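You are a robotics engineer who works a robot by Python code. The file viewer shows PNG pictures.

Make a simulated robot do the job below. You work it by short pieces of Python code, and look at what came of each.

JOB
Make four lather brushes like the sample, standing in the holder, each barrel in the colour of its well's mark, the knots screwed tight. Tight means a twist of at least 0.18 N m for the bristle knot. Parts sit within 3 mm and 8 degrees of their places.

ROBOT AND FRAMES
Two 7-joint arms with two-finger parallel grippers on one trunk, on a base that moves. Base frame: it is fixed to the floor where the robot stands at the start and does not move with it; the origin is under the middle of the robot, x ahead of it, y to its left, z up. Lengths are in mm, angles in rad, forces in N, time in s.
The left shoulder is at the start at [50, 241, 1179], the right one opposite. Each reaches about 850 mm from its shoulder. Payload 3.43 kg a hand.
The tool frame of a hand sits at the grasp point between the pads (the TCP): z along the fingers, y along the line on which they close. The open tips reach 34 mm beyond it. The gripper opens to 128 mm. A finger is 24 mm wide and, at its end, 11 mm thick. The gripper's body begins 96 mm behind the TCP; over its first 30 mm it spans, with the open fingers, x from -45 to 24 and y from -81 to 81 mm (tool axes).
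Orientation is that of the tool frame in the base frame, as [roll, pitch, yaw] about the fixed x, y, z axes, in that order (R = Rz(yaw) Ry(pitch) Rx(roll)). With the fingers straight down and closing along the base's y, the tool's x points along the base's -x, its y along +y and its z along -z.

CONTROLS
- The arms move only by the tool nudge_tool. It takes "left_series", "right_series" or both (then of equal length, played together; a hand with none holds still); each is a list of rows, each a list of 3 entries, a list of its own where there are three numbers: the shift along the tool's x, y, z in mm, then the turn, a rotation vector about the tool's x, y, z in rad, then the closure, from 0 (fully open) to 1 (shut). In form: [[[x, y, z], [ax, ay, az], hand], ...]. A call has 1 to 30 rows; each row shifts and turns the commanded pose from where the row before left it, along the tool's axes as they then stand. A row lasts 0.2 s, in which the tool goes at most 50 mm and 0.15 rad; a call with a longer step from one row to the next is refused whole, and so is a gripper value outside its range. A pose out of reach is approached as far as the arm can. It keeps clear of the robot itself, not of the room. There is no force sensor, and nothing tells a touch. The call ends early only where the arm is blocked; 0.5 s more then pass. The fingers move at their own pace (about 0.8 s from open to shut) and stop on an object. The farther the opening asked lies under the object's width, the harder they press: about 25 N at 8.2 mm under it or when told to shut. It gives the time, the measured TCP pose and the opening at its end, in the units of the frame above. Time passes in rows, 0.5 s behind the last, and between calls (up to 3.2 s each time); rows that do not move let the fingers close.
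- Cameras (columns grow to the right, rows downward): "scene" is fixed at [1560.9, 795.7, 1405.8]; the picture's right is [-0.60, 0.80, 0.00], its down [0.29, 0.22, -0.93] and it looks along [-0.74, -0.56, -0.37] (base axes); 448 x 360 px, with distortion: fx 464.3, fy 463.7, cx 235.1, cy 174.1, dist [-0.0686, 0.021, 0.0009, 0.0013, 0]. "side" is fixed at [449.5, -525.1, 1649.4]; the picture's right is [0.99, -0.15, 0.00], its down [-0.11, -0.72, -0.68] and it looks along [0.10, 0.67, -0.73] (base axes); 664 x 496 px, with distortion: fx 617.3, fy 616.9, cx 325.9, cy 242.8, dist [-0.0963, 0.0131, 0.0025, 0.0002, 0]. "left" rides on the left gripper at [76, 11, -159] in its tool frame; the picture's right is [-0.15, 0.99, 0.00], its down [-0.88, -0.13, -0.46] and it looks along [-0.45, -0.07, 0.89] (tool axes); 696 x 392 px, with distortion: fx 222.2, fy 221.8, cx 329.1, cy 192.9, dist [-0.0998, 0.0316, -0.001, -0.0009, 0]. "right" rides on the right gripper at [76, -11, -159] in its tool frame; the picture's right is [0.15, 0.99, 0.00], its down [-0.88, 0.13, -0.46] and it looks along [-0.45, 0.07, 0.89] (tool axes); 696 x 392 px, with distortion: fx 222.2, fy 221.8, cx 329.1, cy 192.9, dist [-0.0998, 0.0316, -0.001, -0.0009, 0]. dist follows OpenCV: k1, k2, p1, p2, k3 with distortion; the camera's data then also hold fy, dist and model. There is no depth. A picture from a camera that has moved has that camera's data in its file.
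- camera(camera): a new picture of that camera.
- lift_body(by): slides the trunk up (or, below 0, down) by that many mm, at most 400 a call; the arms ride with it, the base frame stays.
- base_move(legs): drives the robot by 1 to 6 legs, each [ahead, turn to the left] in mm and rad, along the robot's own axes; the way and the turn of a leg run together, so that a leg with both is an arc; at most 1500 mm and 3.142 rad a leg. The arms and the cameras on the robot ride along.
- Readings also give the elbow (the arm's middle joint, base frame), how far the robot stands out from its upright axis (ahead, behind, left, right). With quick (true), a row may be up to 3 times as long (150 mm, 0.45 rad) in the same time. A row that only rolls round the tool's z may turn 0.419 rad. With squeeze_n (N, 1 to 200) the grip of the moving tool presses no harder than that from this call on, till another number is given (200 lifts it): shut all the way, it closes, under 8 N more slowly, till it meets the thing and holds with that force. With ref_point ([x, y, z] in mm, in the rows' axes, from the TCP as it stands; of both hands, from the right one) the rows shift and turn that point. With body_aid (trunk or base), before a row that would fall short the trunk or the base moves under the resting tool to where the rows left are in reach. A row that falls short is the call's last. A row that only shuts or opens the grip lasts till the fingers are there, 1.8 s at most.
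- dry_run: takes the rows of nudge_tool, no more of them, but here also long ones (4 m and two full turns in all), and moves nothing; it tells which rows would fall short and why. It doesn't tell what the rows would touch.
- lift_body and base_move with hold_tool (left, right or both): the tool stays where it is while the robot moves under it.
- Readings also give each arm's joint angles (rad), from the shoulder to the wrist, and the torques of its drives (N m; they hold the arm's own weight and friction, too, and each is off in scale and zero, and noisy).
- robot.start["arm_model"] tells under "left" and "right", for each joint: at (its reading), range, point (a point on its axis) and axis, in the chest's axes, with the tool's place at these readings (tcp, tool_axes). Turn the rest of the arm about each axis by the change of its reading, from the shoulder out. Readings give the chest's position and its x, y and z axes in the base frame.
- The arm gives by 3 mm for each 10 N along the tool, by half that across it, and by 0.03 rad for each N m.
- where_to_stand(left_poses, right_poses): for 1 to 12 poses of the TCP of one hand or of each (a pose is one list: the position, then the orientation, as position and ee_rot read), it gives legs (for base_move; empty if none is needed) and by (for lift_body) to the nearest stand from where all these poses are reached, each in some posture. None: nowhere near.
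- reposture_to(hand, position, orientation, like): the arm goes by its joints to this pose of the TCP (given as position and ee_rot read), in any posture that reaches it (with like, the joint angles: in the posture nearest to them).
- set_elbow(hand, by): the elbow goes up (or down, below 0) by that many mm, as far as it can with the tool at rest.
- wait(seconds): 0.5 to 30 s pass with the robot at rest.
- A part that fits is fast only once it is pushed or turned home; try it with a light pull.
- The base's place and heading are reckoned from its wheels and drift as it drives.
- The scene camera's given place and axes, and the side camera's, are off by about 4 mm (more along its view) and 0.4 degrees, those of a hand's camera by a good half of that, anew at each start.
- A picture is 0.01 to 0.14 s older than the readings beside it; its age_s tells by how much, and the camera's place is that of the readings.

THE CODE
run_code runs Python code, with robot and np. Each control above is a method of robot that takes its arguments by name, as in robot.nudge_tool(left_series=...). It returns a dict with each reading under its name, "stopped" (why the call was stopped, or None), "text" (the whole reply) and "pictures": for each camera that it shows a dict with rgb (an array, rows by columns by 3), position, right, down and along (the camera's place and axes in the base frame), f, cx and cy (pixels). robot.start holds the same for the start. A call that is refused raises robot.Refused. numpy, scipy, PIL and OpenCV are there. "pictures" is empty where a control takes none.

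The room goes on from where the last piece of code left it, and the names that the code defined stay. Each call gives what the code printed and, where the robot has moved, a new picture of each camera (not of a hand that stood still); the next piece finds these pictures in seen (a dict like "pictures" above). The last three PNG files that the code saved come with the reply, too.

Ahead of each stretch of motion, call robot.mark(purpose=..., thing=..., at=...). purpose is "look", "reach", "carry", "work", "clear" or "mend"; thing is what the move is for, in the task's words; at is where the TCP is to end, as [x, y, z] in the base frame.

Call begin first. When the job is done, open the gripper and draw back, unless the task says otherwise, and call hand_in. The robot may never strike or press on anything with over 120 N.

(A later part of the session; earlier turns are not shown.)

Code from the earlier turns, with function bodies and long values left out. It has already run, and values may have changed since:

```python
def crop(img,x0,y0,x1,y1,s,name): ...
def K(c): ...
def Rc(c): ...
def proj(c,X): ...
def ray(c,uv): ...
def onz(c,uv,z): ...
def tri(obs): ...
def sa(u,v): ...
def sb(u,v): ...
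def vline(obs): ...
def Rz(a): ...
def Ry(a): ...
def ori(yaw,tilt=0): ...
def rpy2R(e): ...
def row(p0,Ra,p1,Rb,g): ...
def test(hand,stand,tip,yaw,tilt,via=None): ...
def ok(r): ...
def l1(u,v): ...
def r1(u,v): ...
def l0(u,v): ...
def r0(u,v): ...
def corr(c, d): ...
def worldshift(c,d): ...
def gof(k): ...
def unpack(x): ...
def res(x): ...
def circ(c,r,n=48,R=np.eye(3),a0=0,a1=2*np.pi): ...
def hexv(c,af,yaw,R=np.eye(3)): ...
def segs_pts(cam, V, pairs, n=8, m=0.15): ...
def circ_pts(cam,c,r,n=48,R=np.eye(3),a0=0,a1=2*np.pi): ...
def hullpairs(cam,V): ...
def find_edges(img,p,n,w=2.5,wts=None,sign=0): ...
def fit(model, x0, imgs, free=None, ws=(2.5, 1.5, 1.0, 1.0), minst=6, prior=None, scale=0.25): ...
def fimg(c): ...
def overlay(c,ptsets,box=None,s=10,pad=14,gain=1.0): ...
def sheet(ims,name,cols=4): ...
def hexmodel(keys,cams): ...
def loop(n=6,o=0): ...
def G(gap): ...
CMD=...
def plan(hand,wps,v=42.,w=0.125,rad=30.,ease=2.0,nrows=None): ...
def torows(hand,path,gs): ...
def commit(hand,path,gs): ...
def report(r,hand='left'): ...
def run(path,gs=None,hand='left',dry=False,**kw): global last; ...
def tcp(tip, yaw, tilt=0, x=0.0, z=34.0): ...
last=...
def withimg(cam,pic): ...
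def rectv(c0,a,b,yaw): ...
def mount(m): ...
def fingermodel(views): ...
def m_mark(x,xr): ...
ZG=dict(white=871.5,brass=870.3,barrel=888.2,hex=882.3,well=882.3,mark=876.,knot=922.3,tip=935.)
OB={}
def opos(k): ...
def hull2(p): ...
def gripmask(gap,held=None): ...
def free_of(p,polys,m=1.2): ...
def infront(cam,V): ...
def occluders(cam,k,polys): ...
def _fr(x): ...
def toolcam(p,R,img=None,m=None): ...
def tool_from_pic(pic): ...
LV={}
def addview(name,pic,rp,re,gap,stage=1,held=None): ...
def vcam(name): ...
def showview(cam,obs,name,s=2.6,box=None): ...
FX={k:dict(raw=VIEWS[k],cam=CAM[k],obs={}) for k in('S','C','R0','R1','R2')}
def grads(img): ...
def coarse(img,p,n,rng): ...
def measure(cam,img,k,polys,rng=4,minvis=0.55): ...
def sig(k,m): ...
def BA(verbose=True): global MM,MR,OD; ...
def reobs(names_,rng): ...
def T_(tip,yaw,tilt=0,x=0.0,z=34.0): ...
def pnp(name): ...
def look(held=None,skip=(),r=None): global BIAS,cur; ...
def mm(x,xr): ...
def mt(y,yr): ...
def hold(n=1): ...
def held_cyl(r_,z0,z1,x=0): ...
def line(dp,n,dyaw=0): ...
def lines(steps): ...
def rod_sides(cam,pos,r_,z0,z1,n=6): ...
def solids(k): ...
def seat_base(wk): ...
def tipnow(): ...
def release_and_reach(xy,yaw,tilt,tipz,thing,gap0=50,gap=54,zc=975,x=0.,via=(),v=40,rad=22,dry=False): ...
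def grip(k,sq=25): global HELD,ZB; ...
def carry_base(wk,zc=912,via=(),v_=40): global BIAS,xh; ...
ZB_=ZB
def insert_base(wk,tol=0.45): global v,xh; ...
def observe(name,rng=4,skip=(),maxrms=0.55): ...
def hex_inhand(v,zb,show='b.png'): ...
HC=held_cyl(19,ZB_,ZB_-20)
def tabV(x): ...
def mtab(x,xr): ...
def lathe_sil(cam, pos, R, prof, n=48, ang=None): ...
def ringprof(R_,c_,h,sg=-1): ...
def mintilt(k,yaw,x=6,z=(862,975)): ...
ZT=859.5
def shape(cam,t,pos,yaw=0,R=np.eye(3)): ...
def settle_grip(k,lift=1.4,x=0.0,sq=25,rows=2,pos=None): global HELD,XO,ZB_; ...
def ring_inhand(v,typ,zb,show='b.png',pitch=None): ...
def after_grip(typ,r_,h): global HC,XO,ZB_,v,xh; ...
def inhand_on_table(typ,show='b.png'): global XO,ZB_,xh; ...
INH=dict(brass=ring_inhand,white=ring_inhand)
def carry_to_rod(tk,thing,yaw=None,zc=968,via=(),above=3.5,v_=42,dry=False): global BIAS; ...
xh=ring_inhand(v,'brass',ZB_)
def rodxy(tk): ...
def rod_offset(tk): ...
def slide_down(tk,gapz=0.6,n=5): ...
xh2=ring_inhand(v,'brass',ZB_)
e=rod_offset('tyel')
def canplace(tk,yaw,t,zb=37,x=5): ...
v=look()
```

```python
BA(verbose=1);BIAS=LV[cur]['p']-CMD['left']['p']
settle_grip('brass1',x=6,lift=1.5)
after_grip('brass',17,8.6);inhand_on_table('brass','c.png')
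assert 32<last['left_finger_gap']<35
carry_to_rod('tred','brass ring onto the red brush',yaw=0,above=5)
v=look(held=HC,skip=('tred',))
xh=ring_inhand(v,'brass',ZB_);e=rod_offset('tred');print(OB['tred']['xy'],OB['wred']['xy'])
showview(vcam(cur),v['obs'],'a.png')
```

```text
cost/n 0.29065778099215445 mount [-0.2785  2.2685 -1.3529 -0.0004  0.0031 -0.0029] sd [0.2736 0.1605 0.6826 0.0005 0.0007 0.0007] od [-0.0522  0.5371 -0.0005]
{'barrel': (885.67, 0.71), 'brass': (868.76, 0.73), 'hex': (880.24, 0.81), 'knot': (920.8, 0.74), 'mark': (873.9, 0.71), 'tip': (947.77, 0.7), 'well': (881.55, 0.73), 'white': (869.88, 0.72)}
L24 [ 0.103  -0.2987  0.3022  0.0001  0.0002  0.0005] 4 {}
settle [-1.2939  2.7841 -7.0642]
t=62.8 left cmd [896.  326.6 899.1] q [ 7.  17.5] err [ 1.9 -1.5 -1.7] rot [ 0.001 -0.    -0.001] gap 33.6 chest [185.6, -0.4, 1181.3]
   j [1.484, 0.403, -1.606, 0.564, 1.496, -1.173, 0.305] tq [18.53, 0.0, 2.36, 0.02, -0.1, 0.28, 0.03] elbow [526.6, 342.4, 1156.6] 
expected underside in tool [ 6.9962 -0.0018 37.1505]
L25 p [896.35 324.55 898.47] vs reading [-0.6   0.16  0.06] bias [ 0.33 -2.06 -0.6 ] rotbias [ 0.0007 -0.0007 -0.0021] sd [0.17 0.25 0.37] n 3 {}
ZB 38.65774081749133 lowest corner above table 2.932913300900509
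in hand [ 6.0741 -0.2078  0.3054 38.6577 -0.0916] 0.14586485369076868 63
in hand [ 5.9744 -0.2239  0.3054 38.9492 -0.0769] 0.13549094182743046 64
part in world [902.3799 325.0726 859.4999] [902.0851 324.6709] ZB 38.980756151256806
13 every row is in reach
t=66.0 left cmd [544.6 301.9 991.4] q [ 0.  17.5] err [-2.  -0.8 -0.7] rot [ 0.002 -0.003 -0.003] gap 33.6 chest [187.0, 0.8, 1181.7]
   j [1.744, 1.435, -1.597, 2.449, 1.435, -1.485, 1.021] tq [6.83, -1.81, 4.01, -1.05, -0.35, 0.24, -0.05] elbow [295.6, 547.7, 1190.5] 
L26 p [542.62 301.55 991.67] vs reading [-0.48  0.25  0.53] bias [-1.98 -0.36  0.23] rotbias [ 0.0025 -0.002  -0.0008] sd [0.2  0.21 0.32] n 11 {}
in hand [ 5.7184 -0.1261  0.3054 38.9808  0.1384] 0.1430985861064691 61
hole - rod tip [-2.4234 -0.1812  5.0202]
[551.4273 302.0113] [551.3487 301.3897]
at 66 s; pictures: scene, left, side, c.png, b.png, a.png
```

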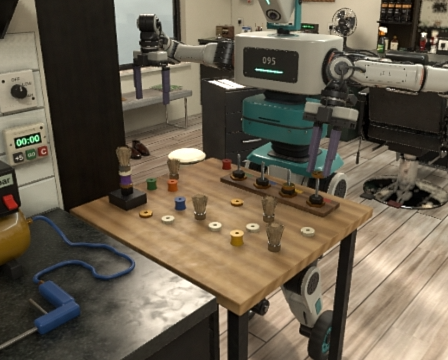

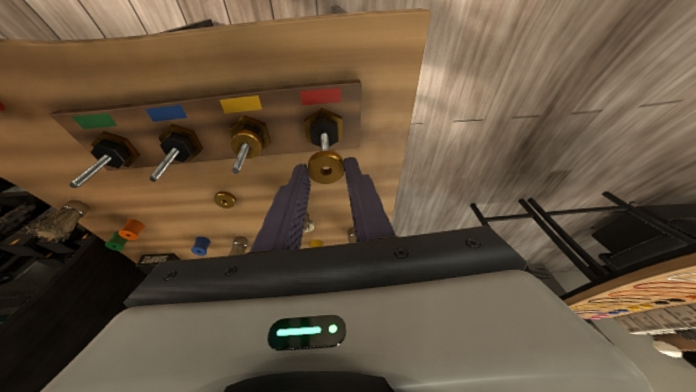

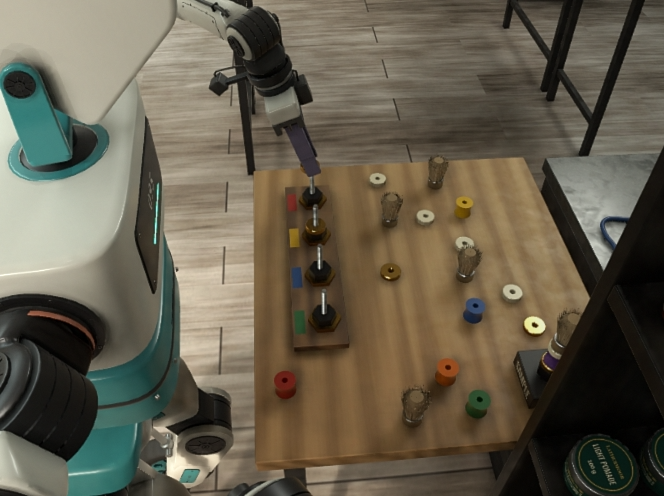

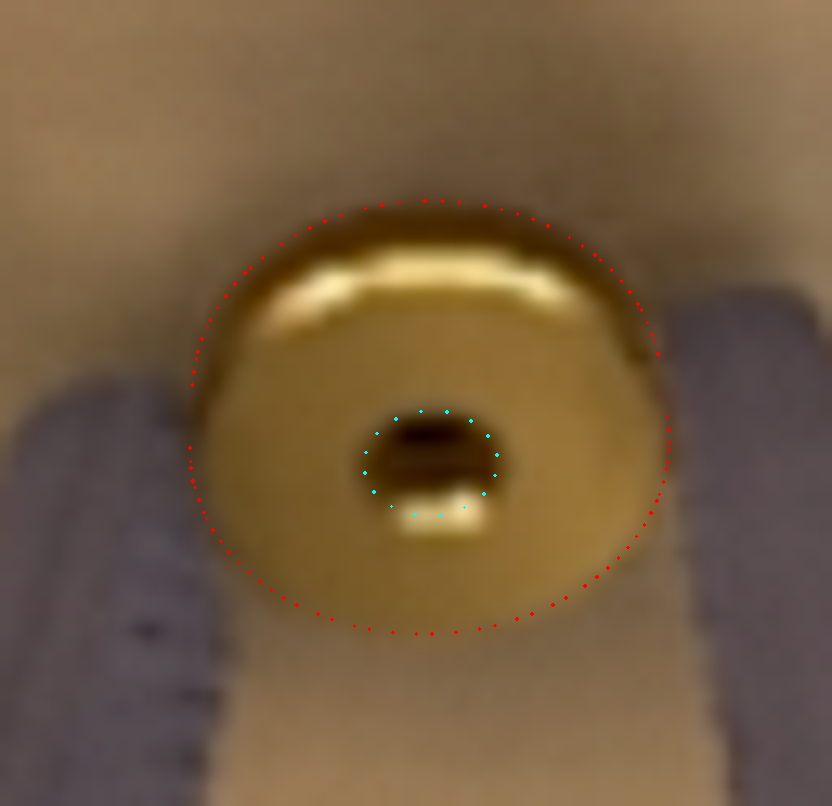

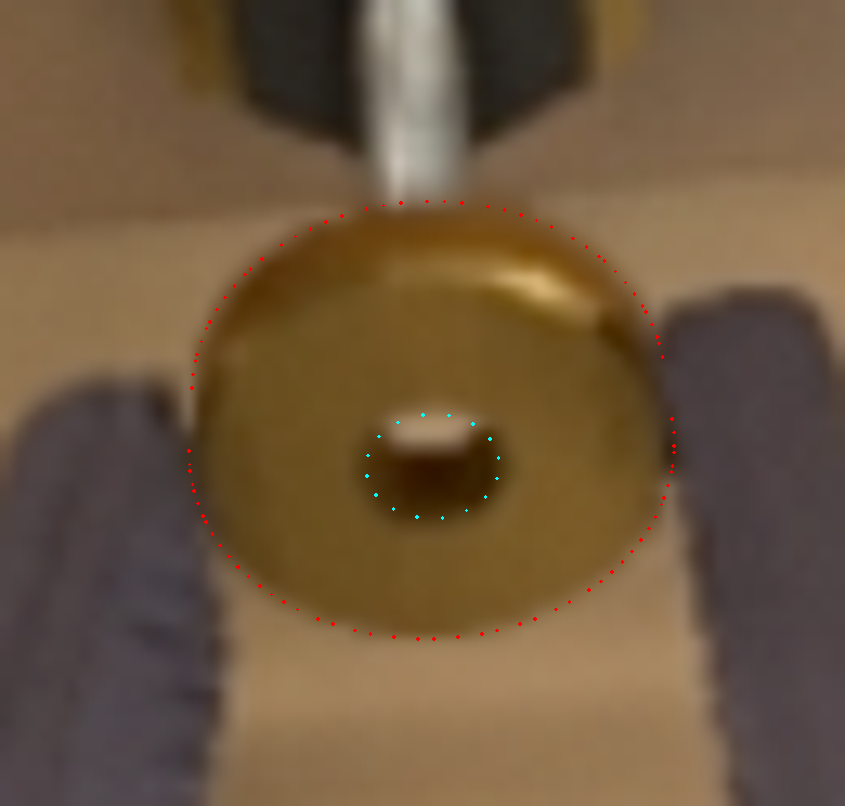

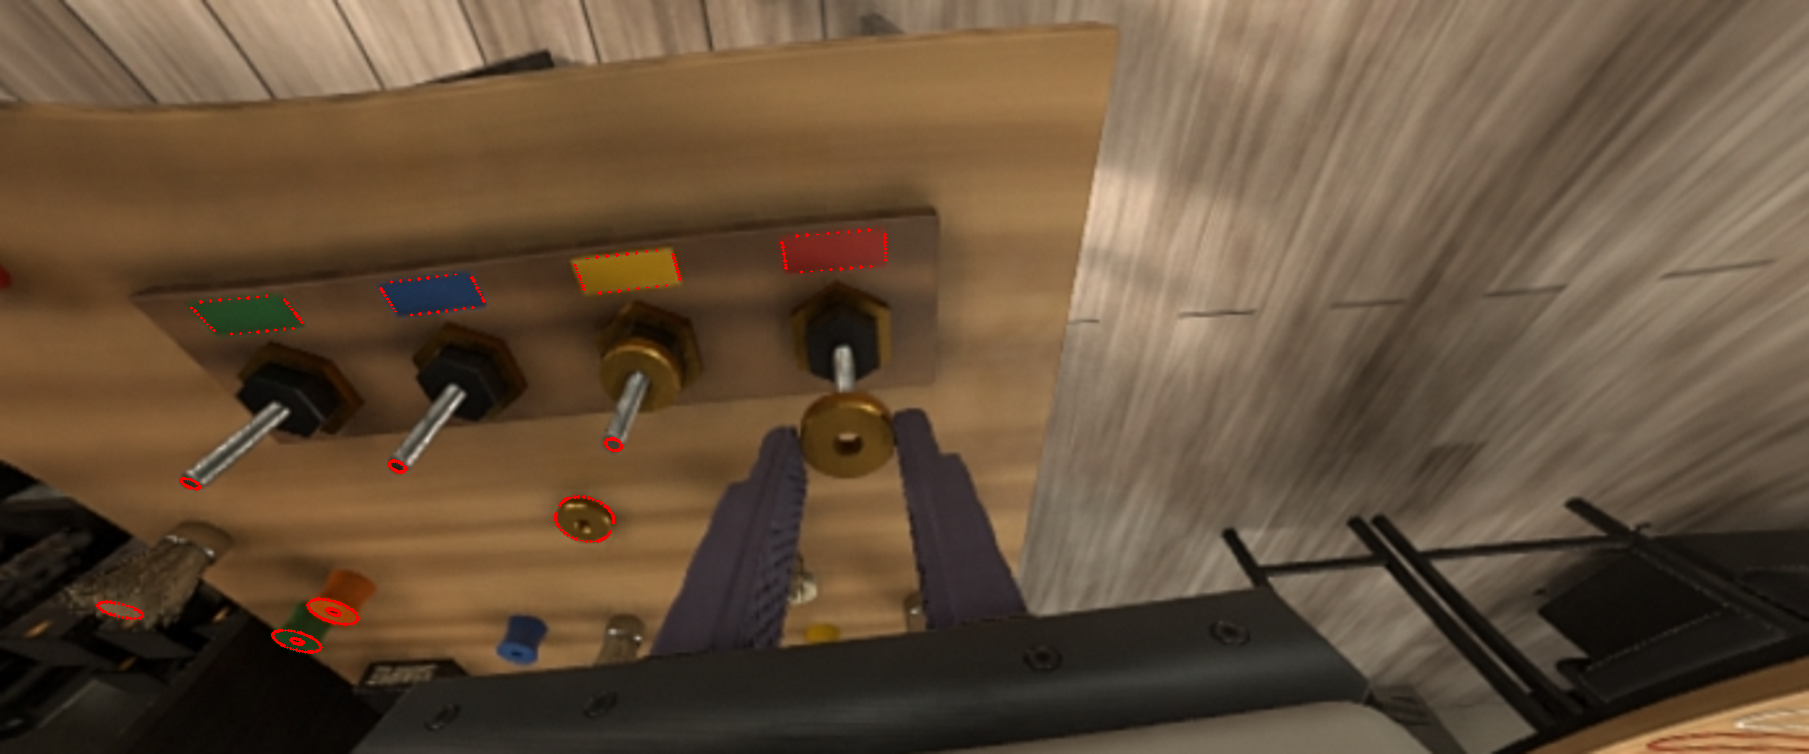

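```python
def thread_on(tk,typ,first=12,tol=0.65):
    global v,xh,xh2
    for it in range(3):
        e=rod_offset(tk)
        if np.hypot(*e[:2])<tol or (it>0 and np.hypot(*e[:2])<1.0): break
        run(lines([((-e[0]*0.85,-e[1]*0.85,min(0,2.2-e[2])),1)]))
        v=look(held=HC,skip=(tk,))
    else:
        e=rod_offset(tk)
        if np.hypot(*e[:2])>1.1: print('NOT ALIGNED');return False
    dz=-(e[2]+first-3)
    pa=lines([((0,0,dz),3)]);pa=[(p+np.array([-e[0],-e[1],0])*0.5,R,q) for p,R,q in pa]
    run(pa)
    v=look(held=HC,skip=(tk,));xh2=INH[typ](v,typ,ZB_,'b.png');e=rod_offset(tk)
    if abs(xh2[0]-xh[0])>0.7 or e[2]>-(first-3)+2.5: print('CHECK: shifted or held up');return False
    slide_down(tk,gapz=0.5)
    v=look(held=HC,skip=(tk,));xh2=INH[typ](v,typ,ZB_,'c.png');e=rod_offset(tk);print('underside z',ZG['tip']+e[2],'expected',OB[tk]['top'])
    return True
ZT=ZG['barrel']-26.05
for k in('tgreen','tblue','tred'): OB[k]['top']=894.6
print(thread_on('tred','brass'))
```

```text
hole - rod tip [-2.4234 -0.1812  5.0202]
t=66.7 left cmd [546.7 302.1 988.6] q [ 0.  17.5] err [-2.   0.5 -1. ] rot [ 0.004 -0.003 -0.002] gap 33.6 chest [187.0, 0.7, 1181.7]
   j [1.735, 1.429, -1.602, 2.442, 1.422, -1.478, 1.021] tq [7.58, -1.69, 4.3, -0.49, -0.28, 0.17, -0.01] elbow [295.3, 546.3, 1191.3] 
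L27 p [545.04 301.75 988.96] vs reading [-0.05 -0.22  0.53] bias [-1.62 -0.31  0.34] rotbias [ 0.0031 -0.0018 -0.0011] sd [0.2  0.22 0.33] n 11 {'tyel': [0.43, 1.36]}
hole - rod tip [-0.0085  0.0387  2.3104]
t=67.8 left cmd [546.7 302.  977.3] q [ 0.  17.5] err [-0.3 -0.1  0.7] rot [ 0.004 -0.003 -0.002] gap 33.6 chest [187.0, 0.7, 1181.7]
   j [1.707, 1.431, -1.62, 2.442, 1.386, -1.452, 1.023] tq [7.08, -0.9, 3.98, -0.44, -0.42, 0.27, -0.02] elbow [298.3, 546.6, 1185.6] 
L28 p [546.03 302.14 978.49] vs reading [-0.2   0.2   0.22] bias [-0.63  0.09  1.18] rotbias [ 0.0036 -0.0025 -0.0011] sd [0.19 0.2  0.31] n 10 {'knot4': [-0.64, -0.09]}
in hand [ 5.6945 -0.1683  0.3054 38.9808  0.0516] 0.14205232076173974 62
hole - rod tip [ 1.0112  0.4447 -8.154 ]
hole - rod tip [ 1.0112  0.4447 -8.154 ]
t=69.2 left cmd [546.  301.7 932.8] q [ 0.  17.5] err [-0.2 -0.3  0.4] rot [ 0.002 -0.005 -0.003] gap 33.6 chest [186.9, 0.8, 1181.7]
   j [1.588, 1.429, -1.691, 2.442, 1.225, -1.346, 1.054] tq [6.49, -0.97, 3.65, 0.14, -0.24, 0.25, 0.02] elbow [301.9, 545.2, 1182.4] 
L29 p [545.92 301.97 933.77] vs reading [ 0.07  0.28 -0.38] bias [-0.04  0.23  0.97] rotbias [ 0.0028 -0.0031 -0.0014] sd [0.18 0.21 0.28] n 9 {'myel': [0.52, -0.07], 'tyel': [0.81, 1.43]}
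in hand [ 5.9284 -0.0575  0.3054 38.9808  0.2803] 0.13873834248353292 58
hole - rod tip [  0.9187   0.2396 -52.8744]
underside z 894.8912424202514 expected 894.6
True
at 69 s; pictures: scene, left, side, b.png, c.png
```

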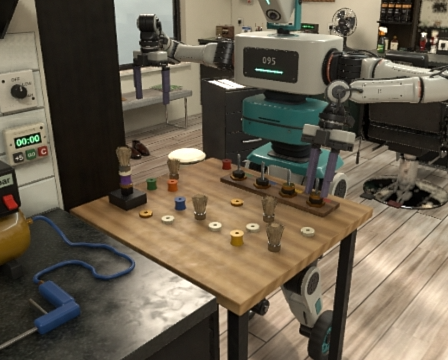

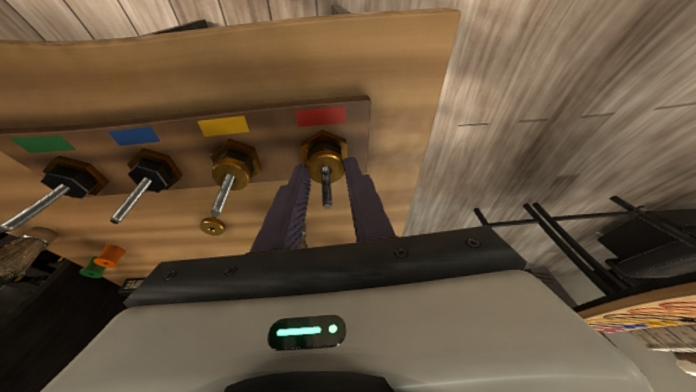

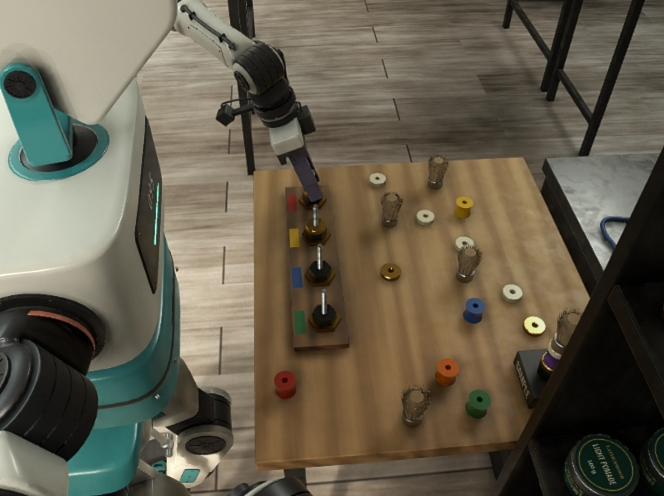

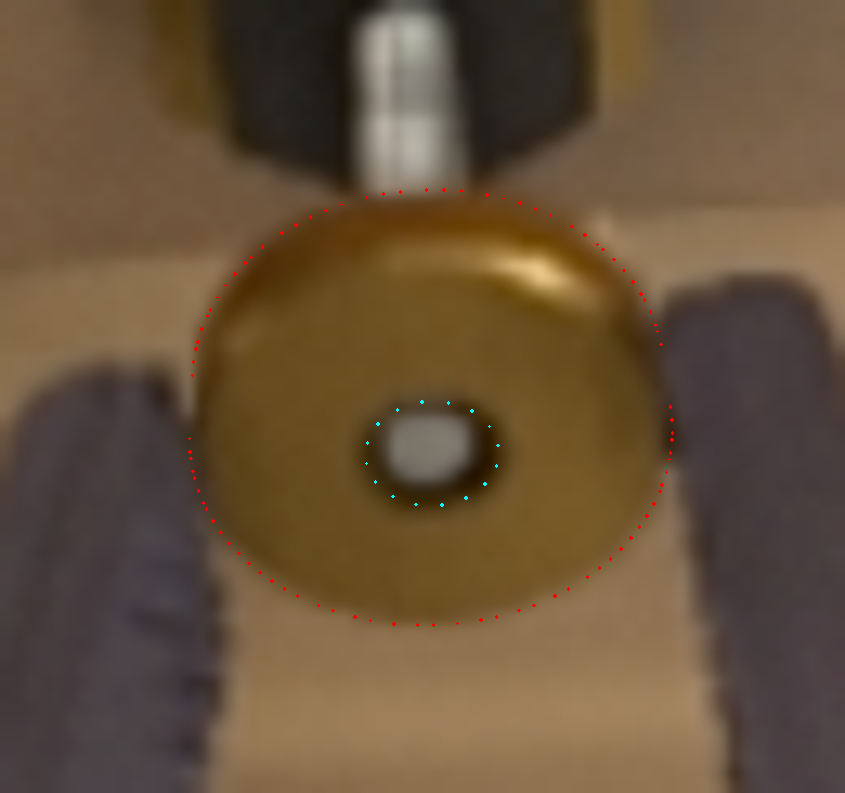

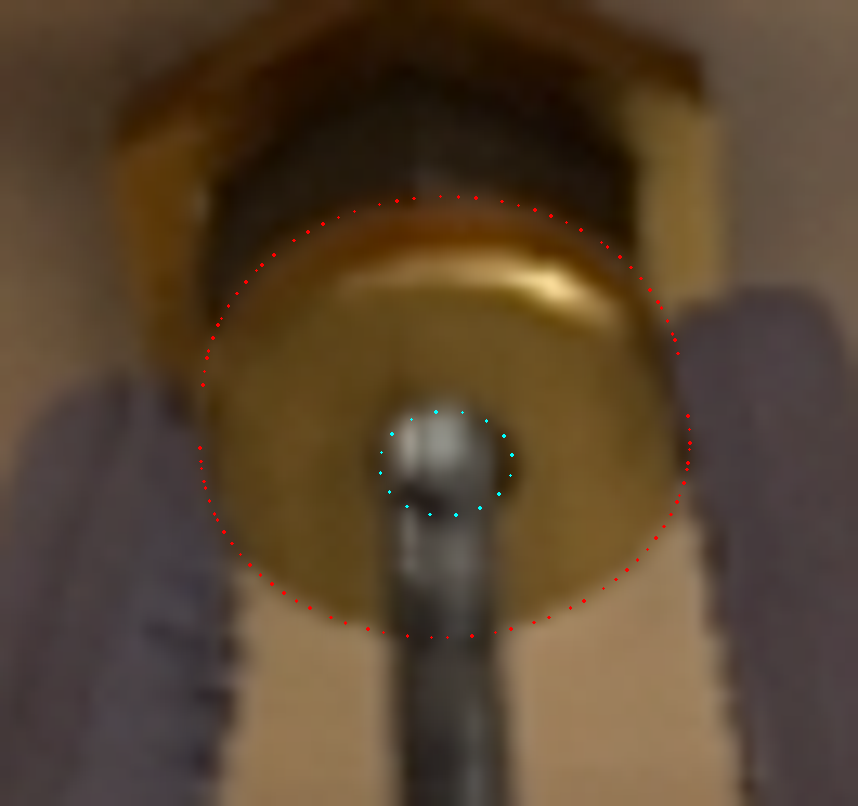

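```python
OB['tred']['top']=903.2
BA(verbose=1);ZT=ZG['barrel']-26.05
Sc,Cc=FX['S']['cam'],FX['C']['cam']
sc=lambda u,v:(100+u/12-.5,135+v/12-.5)
print('sample top',tri([(Sc,(260+1412/4.5-.5,150+760/4.5-.5)),(Cc,sc(283,160))]))
print('block corner', [np.round(onz(Sc,[uv],ZT+28)[0]) for uv in [(260+1163/4.5-.5,150+907/4.5-.5),(260+1228/4.5-.5,150+1125/4.5-.5)]],[np.round(onz(Cc,[uv],ZT)[0]) for uv in [sc(320,908),sc(562,812),sc(112,806)]])
c11=vcam('L11')
print('shelf',vline([(Sc,(640,200)),(Sc,(520,430)),(c11,(10,205)),(c11,(160,150)),(FX['R1']['cam'],r1(105,1005))]),vline([(Sc,(640,200)),(c11,(10,205))]),vline([(Sc,(640,200)),(c11,(10,220))]))
for yw in(-35,-45): print(yw,mintilt('brass4',yw))
for yw in(-45,-25,-4): print(yw,canplace('tgreen',yw,19))
```

```text
cost/n 0.30852608935585984 mount [-0.2746  2.2663 -1.4391 -0.0004  0.0032 -0.0029] sd [0.2596 0.1513 0.6332 0.0005 0.0007 0.0007] od [-0.0149  0.535  -0.0005]
{'barrel': (885.72, 0.66), 'brass': (868.72, 0.66), 'hex': (880.27, 0.76), 'knot': (920.85, 0.69), 'mark': (873.92, 0.65), 'tip': (947.82, 0.64), 'well': (881.59, 0.67), 'white': (869.91, 0.67)}
L29 [ 0.1583  0.2396 -0.4661  0.      0.0009  0.001 ] 9 {'tyel': [0.8, 1.2]}
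sample top (array([ 830.3478, -119.8329, 1017.0995]), [array([0.04, 0.02]), array([ 0.02, -0.  ])])
block corner [array([802., -79., 888.]), array([ 794., -158.,  888.])] [array([865., -88., 860.]), array([798., -82., 860.]), array([ 859., -166.,  860.])]
shelf [ 728.2933 -232.1017] [ 727.5626 -238.6674] [ 733.6545 -232.3863]
-35 16
-45 16
-45 every row is in reach
-25 every row is in reach
-4 every row is in reach
at 69 s; pictures: scene, side
```

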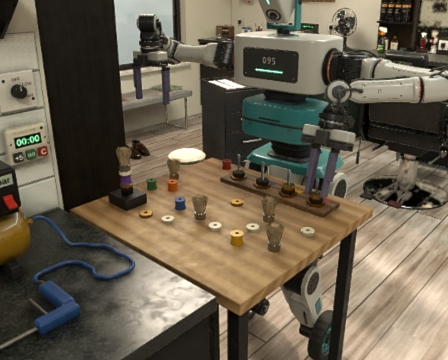

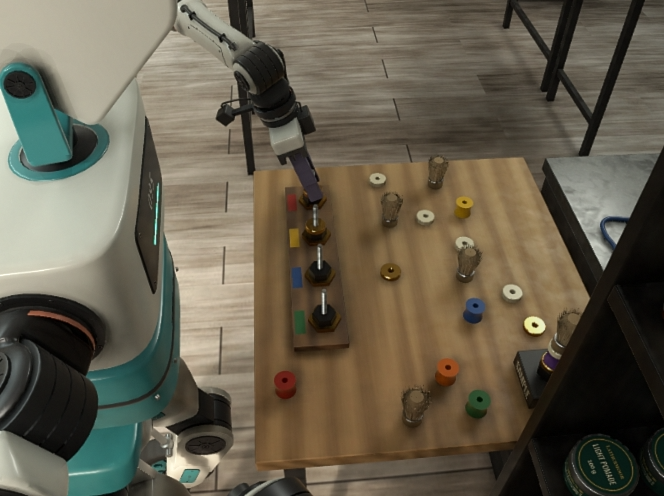

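```python
BIAS=np.array([-0.5,-1.0,0.8])
r=release_and_reach(OB['brass4']['xy'],-48,18,ZT+14,'brass ring for the green brush',gap0=56,gap=56,x=6,zc=972)
v=look()
print(v['R'].T@(opos('brass4')-v['p']))
showview(vcam(cur),v['obs'],'a.png')
```

```text
t=70.0 left cmd [546.  301.7 932.8] q [ 0.  17.5] err [-0.1 -0.4  0.3] rot [ 0.002 -0.003 -0.003] gap 55.5 chest [187.0, 0.7, 1181.7]
   j [1.588, 1.429, -1.691, 2.442, 1.225, -1.347, 1.056] tq [7.08, -0.64, 3.91, 0.42, -0.24, 0.1, -0.01] elbow [301.9, 545.2, 1182.4] 
t=73.8 left cmd [851.2 -20.1 907.1] q [-48.  18.] err [-1.6 -0.3 -1.7] rot [-0.002  0.001  0.002] gap 55.5 chest [186.9, 0.9, 1174.6]
   j [1.484, -0.119, -1.543, 0.469, 1.578, -1.206, -0.262] tq [18.24, -0.53, 1.79, 0.84, 0.03, 0.36, 0.01] elbow [543.5, 184.6, 1153.0] 
L30 p [849.45 -19.79 905.67] vs reading [-0.12  0.06  0.22] bias [-1.78  0.35 -1.39] rotbias [-0.0009 -0.0002  0.0021] sd [0.1  0.18 0.24] n 5 {}
[ 5.1158  0.0521 37.1884]
at 74 s; pictures: scene, left, side, a.png
```

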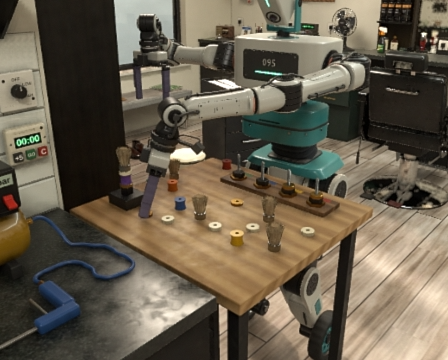

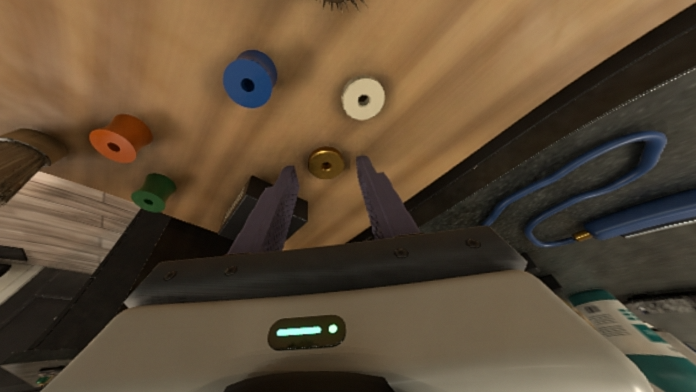

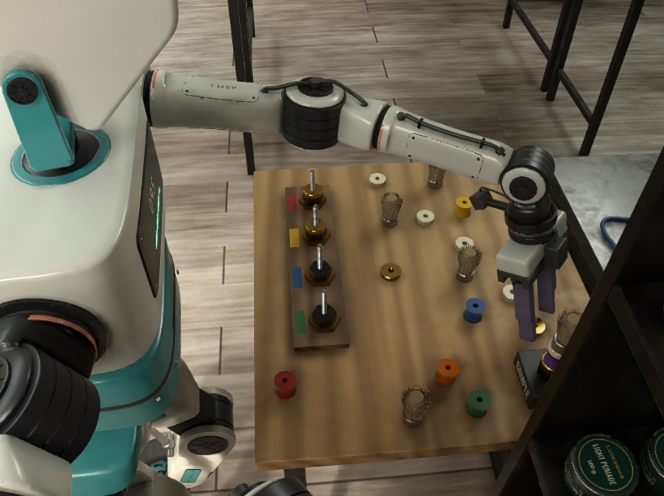

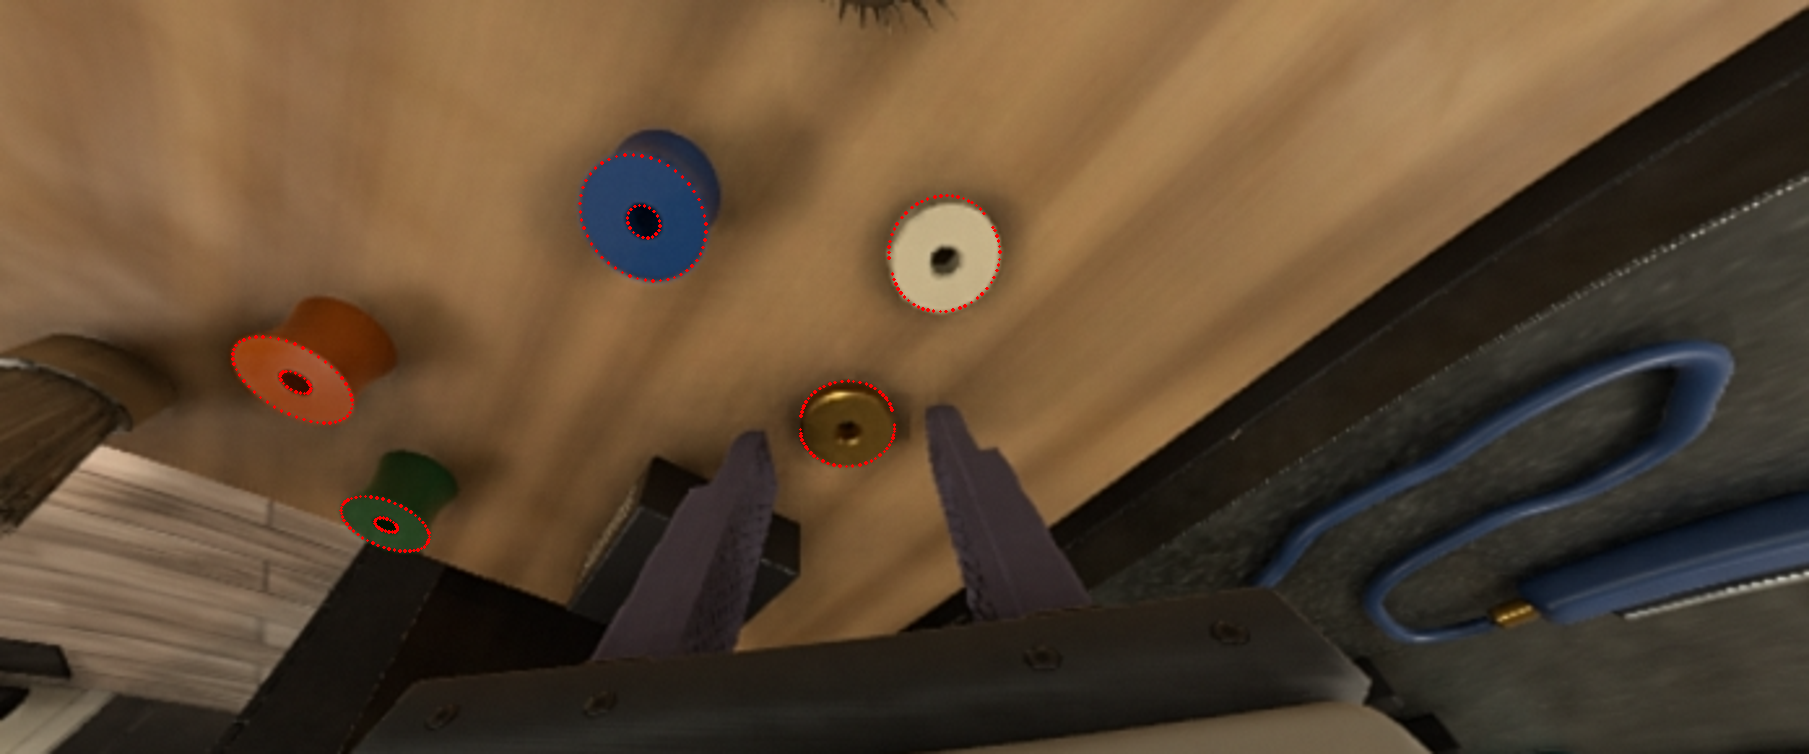

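```python
settle_grip('brass4',x=6,lift=1.2)
after_grip('brass',17,8.6);inhand_on_table('brass',None)
assert 32<last['left_finger_gap']<35
carry_to_rod('tgreen','brass ring onto the green brush',yaw=-25,above=5)
v=look(held=HC,skip=('tgreen',))
xh=ring_inhand(v,'brass',ZB_);e=rod_offset('tgreen');print(OB['tgreen']['xy'],OB['wgreen']['xy'])
showview(vcam(cur),v['obs'],'a.png')
```

```text
settle [ 1.264  -1.322  -8.7582]
t=75.6 left cmd [852.5 -21.5 898.3] q [-48.  18.] err [ 0.3  0.5 -1.5] rot [-0.001 -0.     0.005] gap 33.6 chest [186.9, 0.8, 1174.6]
   j [1.468, -0.161, -1.534, 0.38, 1.58, -1.197, -0.311] tq [18.08, -1.2, 1.48, 0.73, 0.12, 0.24, -0.02] elbow [536.5, 172.2, 1145.7] 
expected underside in tool [ 6.9461  0.0014 36.9039]
L31 p [852.06 -20.89 896.61] vs reading [-0.15  0.25  0.31] bias [-0.44  0.57 -1.69] rotbias [-0.0009  0.0006  0.0033] sd [0.1  0.18 0.24] n 4 {}
ZB 36.58347947246247 lowest corner above table 0.8935870774222394
in hand [ 7.3653 -0.1147  0.3142 36.5835  0.1004] 0.13357575973120062 61
in hand [ 7.4137 -0.1021  0.3142 36.4471  0.0813] 0.12725292603350843 61
part in world [854.7869 -24.1079 859.67  ] [853.9445 -24.7069] ZB 36.43138044166352
13 every row is in reach
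t=78.7 left cmd [527.3  34.7 989.5] q [-25.  18.] err [-2.2 -1.  -0.5] rot [-0.001 -0.001 -0.003] gap 33.6 chest [186.1, 0.7, 1177.0]
   j [1.789, 0.456, -1.623, 2.295, 1.435, -1.424, 1.428] tq [11.41, -0.64, 4.34, -0.98, -0.45, 0.06, 0.02] elbow [516.3, 359.3, 1240.3] 
L32 p [526.41  34.21 989.57] vs reading [ 0.72  0.43 -0.09] bias [-0.91 -0.49  0.11] rotbias [-0.0014 -0.001  -0.0015] sd [0.16 0.16 0.22] n 13 {'knot2': [-0.6, 0.45], 'tyel': [0.17, -1.29]}
in hand [ 7.4257 -0.1117  0.3142 36.4314  0.0231] 0.1042360532754516 62
hole - rod tip [-1.5186  0.3925  4.8121]
[531.5374  32.0168] [531.9058  31.754 ]
at 79 s; pictures: scene, left, side, b.png, a.png
```

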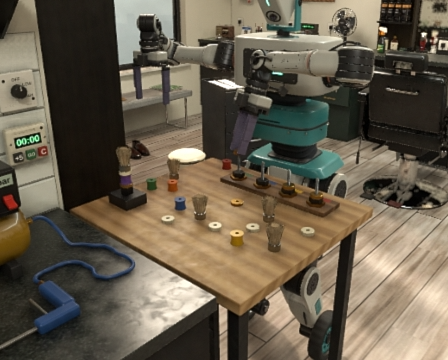

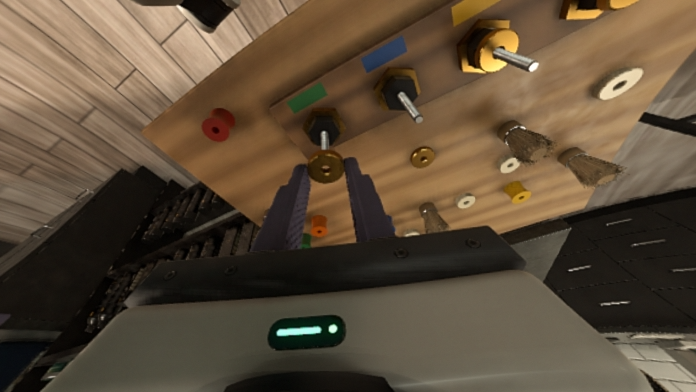

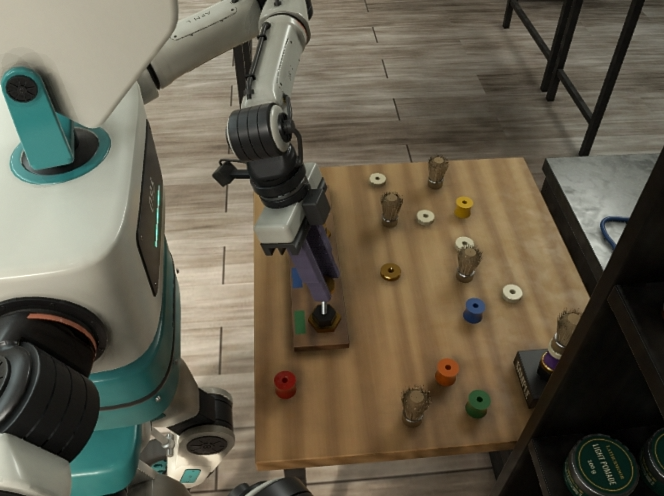

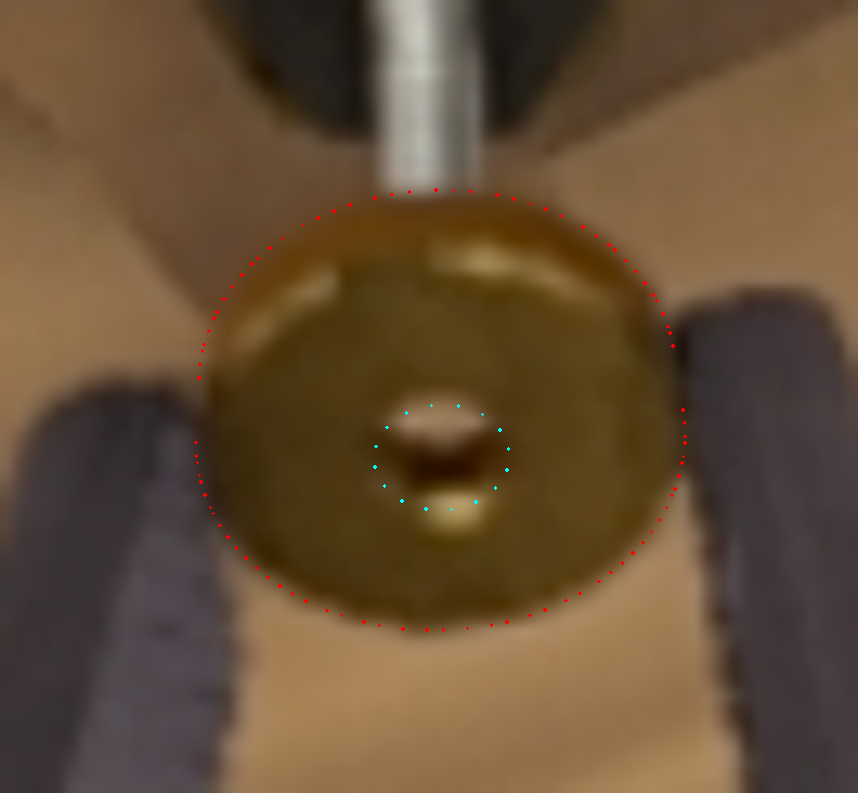

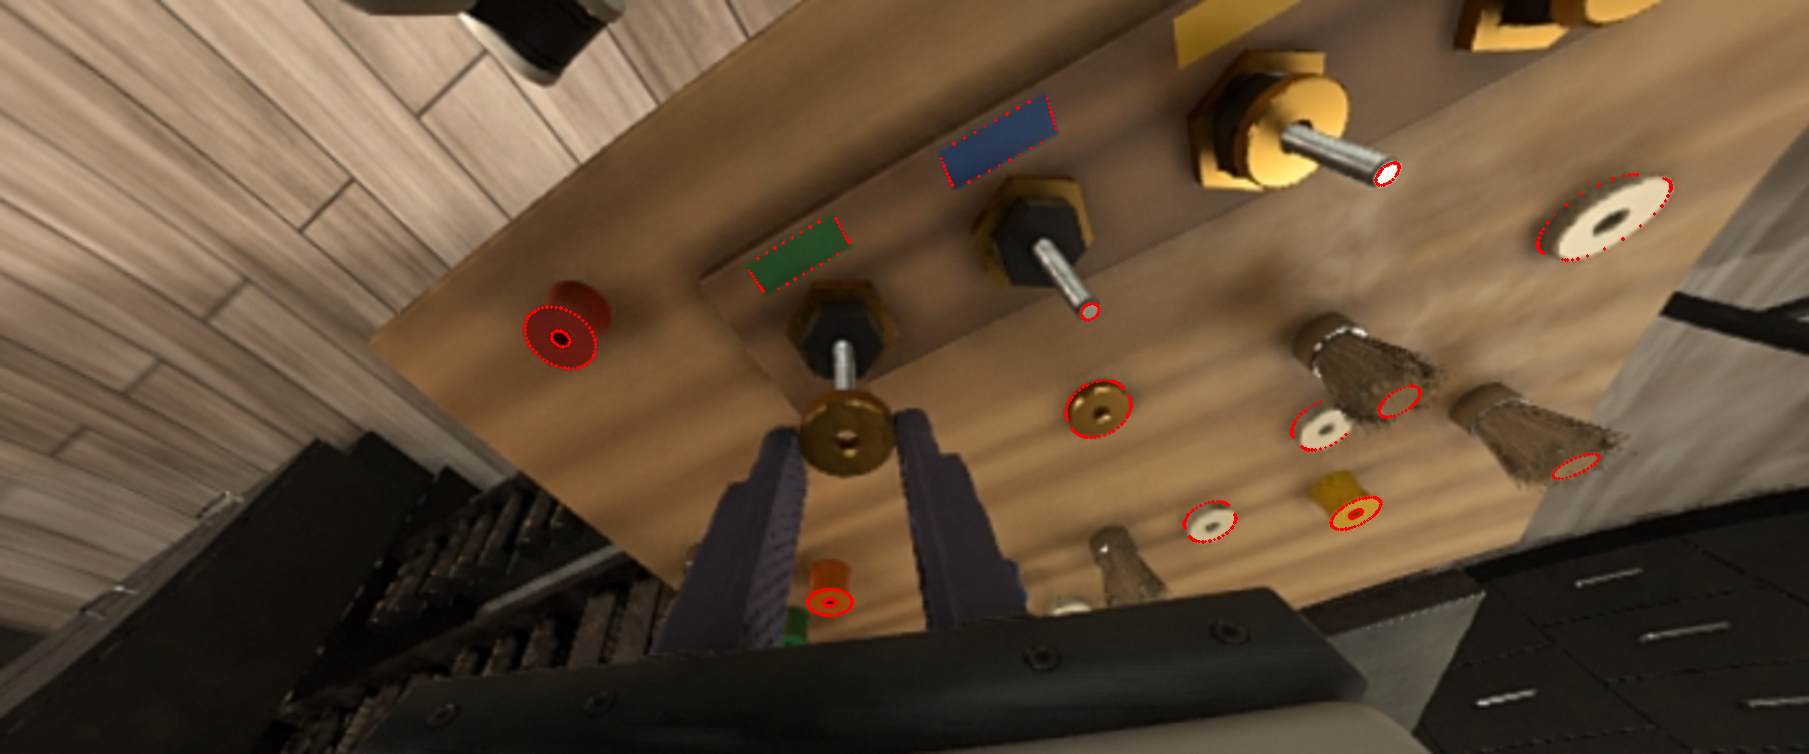

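```python
okk=thread_on('tgreen','brass');print(okk)
```

```text
hole - rod tip [-1.5186  0.3925  4.8121]
t=79.3 left cmd [528.6  34.4 986.8] q [-25.  18.] err [-0.5 -2.5 -0. ] rot [-0.001 -0.001 -0.003] gap 33.6 chest [186.2, 0.6, 1177.0]
   j [1.784, 0.452, -1.628, 2.288, 1.426, -1.421, 1.424] tq [11.35, 0.73, 4.08, -1.15, -0.44, 0.11, -0.05] elbow [518.4, 360.7, 1235.6] 
L33 p [528.39  32.89 987.08] vs reading [-0.48  0.25 -0.5 ] bias [-0.23 -1.47  0.24] rotbias [-0.0013 -0.0012 -0.0022] sd [0.15 0.16 0.21] n 13 {'tyel': [0.39, -1.25]}
hole - rod tip [ 0.4612 -0.9207  2.3318]
t=79.6 left cmd [528.2  35.1 986.7] q [-25.  18.] err [ 0.3 -2.9 -0.2] rot [-0.001 -0.001 -0.003] gap 33.6 chest [186.2, 0.6, 1177.0]
   j [1.784, 0.454, -1.628, 2.288, 1.426, -1.419, 1.422] tq [11.8, -0.32, 4.57, -1.0, -0.35, -0.06, 0.03] elbow [518.4, 360.7, 1235.6] 
L34 p [528.97  33.23 986.78] vs reading [-0.3   0.33 -0.47] bias [ 0.75 -1.91  0.06] rotbias [-0.0013 -0.0013 -0.0019] sd [0.15 0.16 0.21] n 13 {'knot2': [-0.47, 0.53], 'tyel': [0.39, -1.24]}
hole - rod tip [ 1.0461 -0.5846  2.0233]
t=80.2 left cmd [527.3  35.6 986.7] q [-25.  18.] err [ 0.6 -2.5 -0.8] rot [ 0.    -0.001 -0.002] gap 33.6 chest [186.2, 0.6, 1177.0]
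   j [1.784, 0.454, -1.628, 2.293, 1.424, -1.421, 1.428] tq [11.69, 0.38, 4.5, -0.9, -0.4, -0.02, 0.04] elbow [518.4, 360.7, 1235.6] 
L35 p [527.14  33.57 986.39] vs reading [0.4  0.59 0.12] bias [-0.19 -2.07 -0.32] rotbias [-0.0011 -0.0022 -0.0023] sd [0.15 0.16 0.21] n 13 {'knot2': [-0.49, 0.52], 'tyel': [0.53, -1.22]}
hole - rod tip [-0.7441 -0.242   1.6386]
t=81.2 left cmd [527.7  35.8 976.1] q [-25.  18.] err [-0.1 -0.4  0.7] rot [ 0.    -0.001 -0.002] gap 33.6 chest [186.2, 0.6, 1177.0]
   j [1.763, 0.456, -1.649, 2.297, 1.391, -1.41, 1.433] tq [11.25, -0.15, 4.23, -0.92, -0.44, 0.05, -0.03] elbow [516.9, 361.3, 1234.9] 
L36 p [528.03  34.32 976.48] vs reading [ 0.19 -0.49  0.09] bias [ 0.33 -1.44  0.41] rotbias [-0.0011 -0.0014 -0.0025] sd [0.15 0.15 0.21] n 13 {'tyel': [0.41, -1.24]}
in hand [ 7.432  -0.134   0.3142 36.4314  0.0057] 0.11672023604309796 62
hole - rod tip [ 0.1134  0.5158 -8.2693]
hole - rod tip [ 0.1134  0.5158 -8.2693]
t=82.6 left cmd [527.6  35.4 931.6] q [-25.  18.] err [ 0.9 -1.5 -0.5] rot [ 0.    -0.001 -0.002] gap 33.6 chest [185.5, 0.4, 1181.2]
   j [1.677, 0.442, -1.758, 2.293, 1.232, -1.36, 1.47] tq [11.64, -0.59, 4.52, -0.12, -0.24, 0.01, -0.05] elbow [521.6, 354.8, 1204.4] 
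L37 p [528.77  34.14 931.84] vs reading [-0.17  0.2   0.46] bias [ 1.14 -1.26  0.22] rotbias [-0.0008 -0.0018 -0.002 ] sd [0.13 0.12 0.17] n 10 {'knot2': [-0.56, 0.33], 'tyel': [0.84, -1.45]}
in hand [ 7.6276 -0.1598  0.3142 36.4314  0.101 ] 0.20694084026855883 59
hole - rod tip [  0.8609   0.3458 -52.9105]
underside z 894.9065245025274 expected 894.6
True
at 83 s; pictures: scene, left, side, b.png, c.png
```

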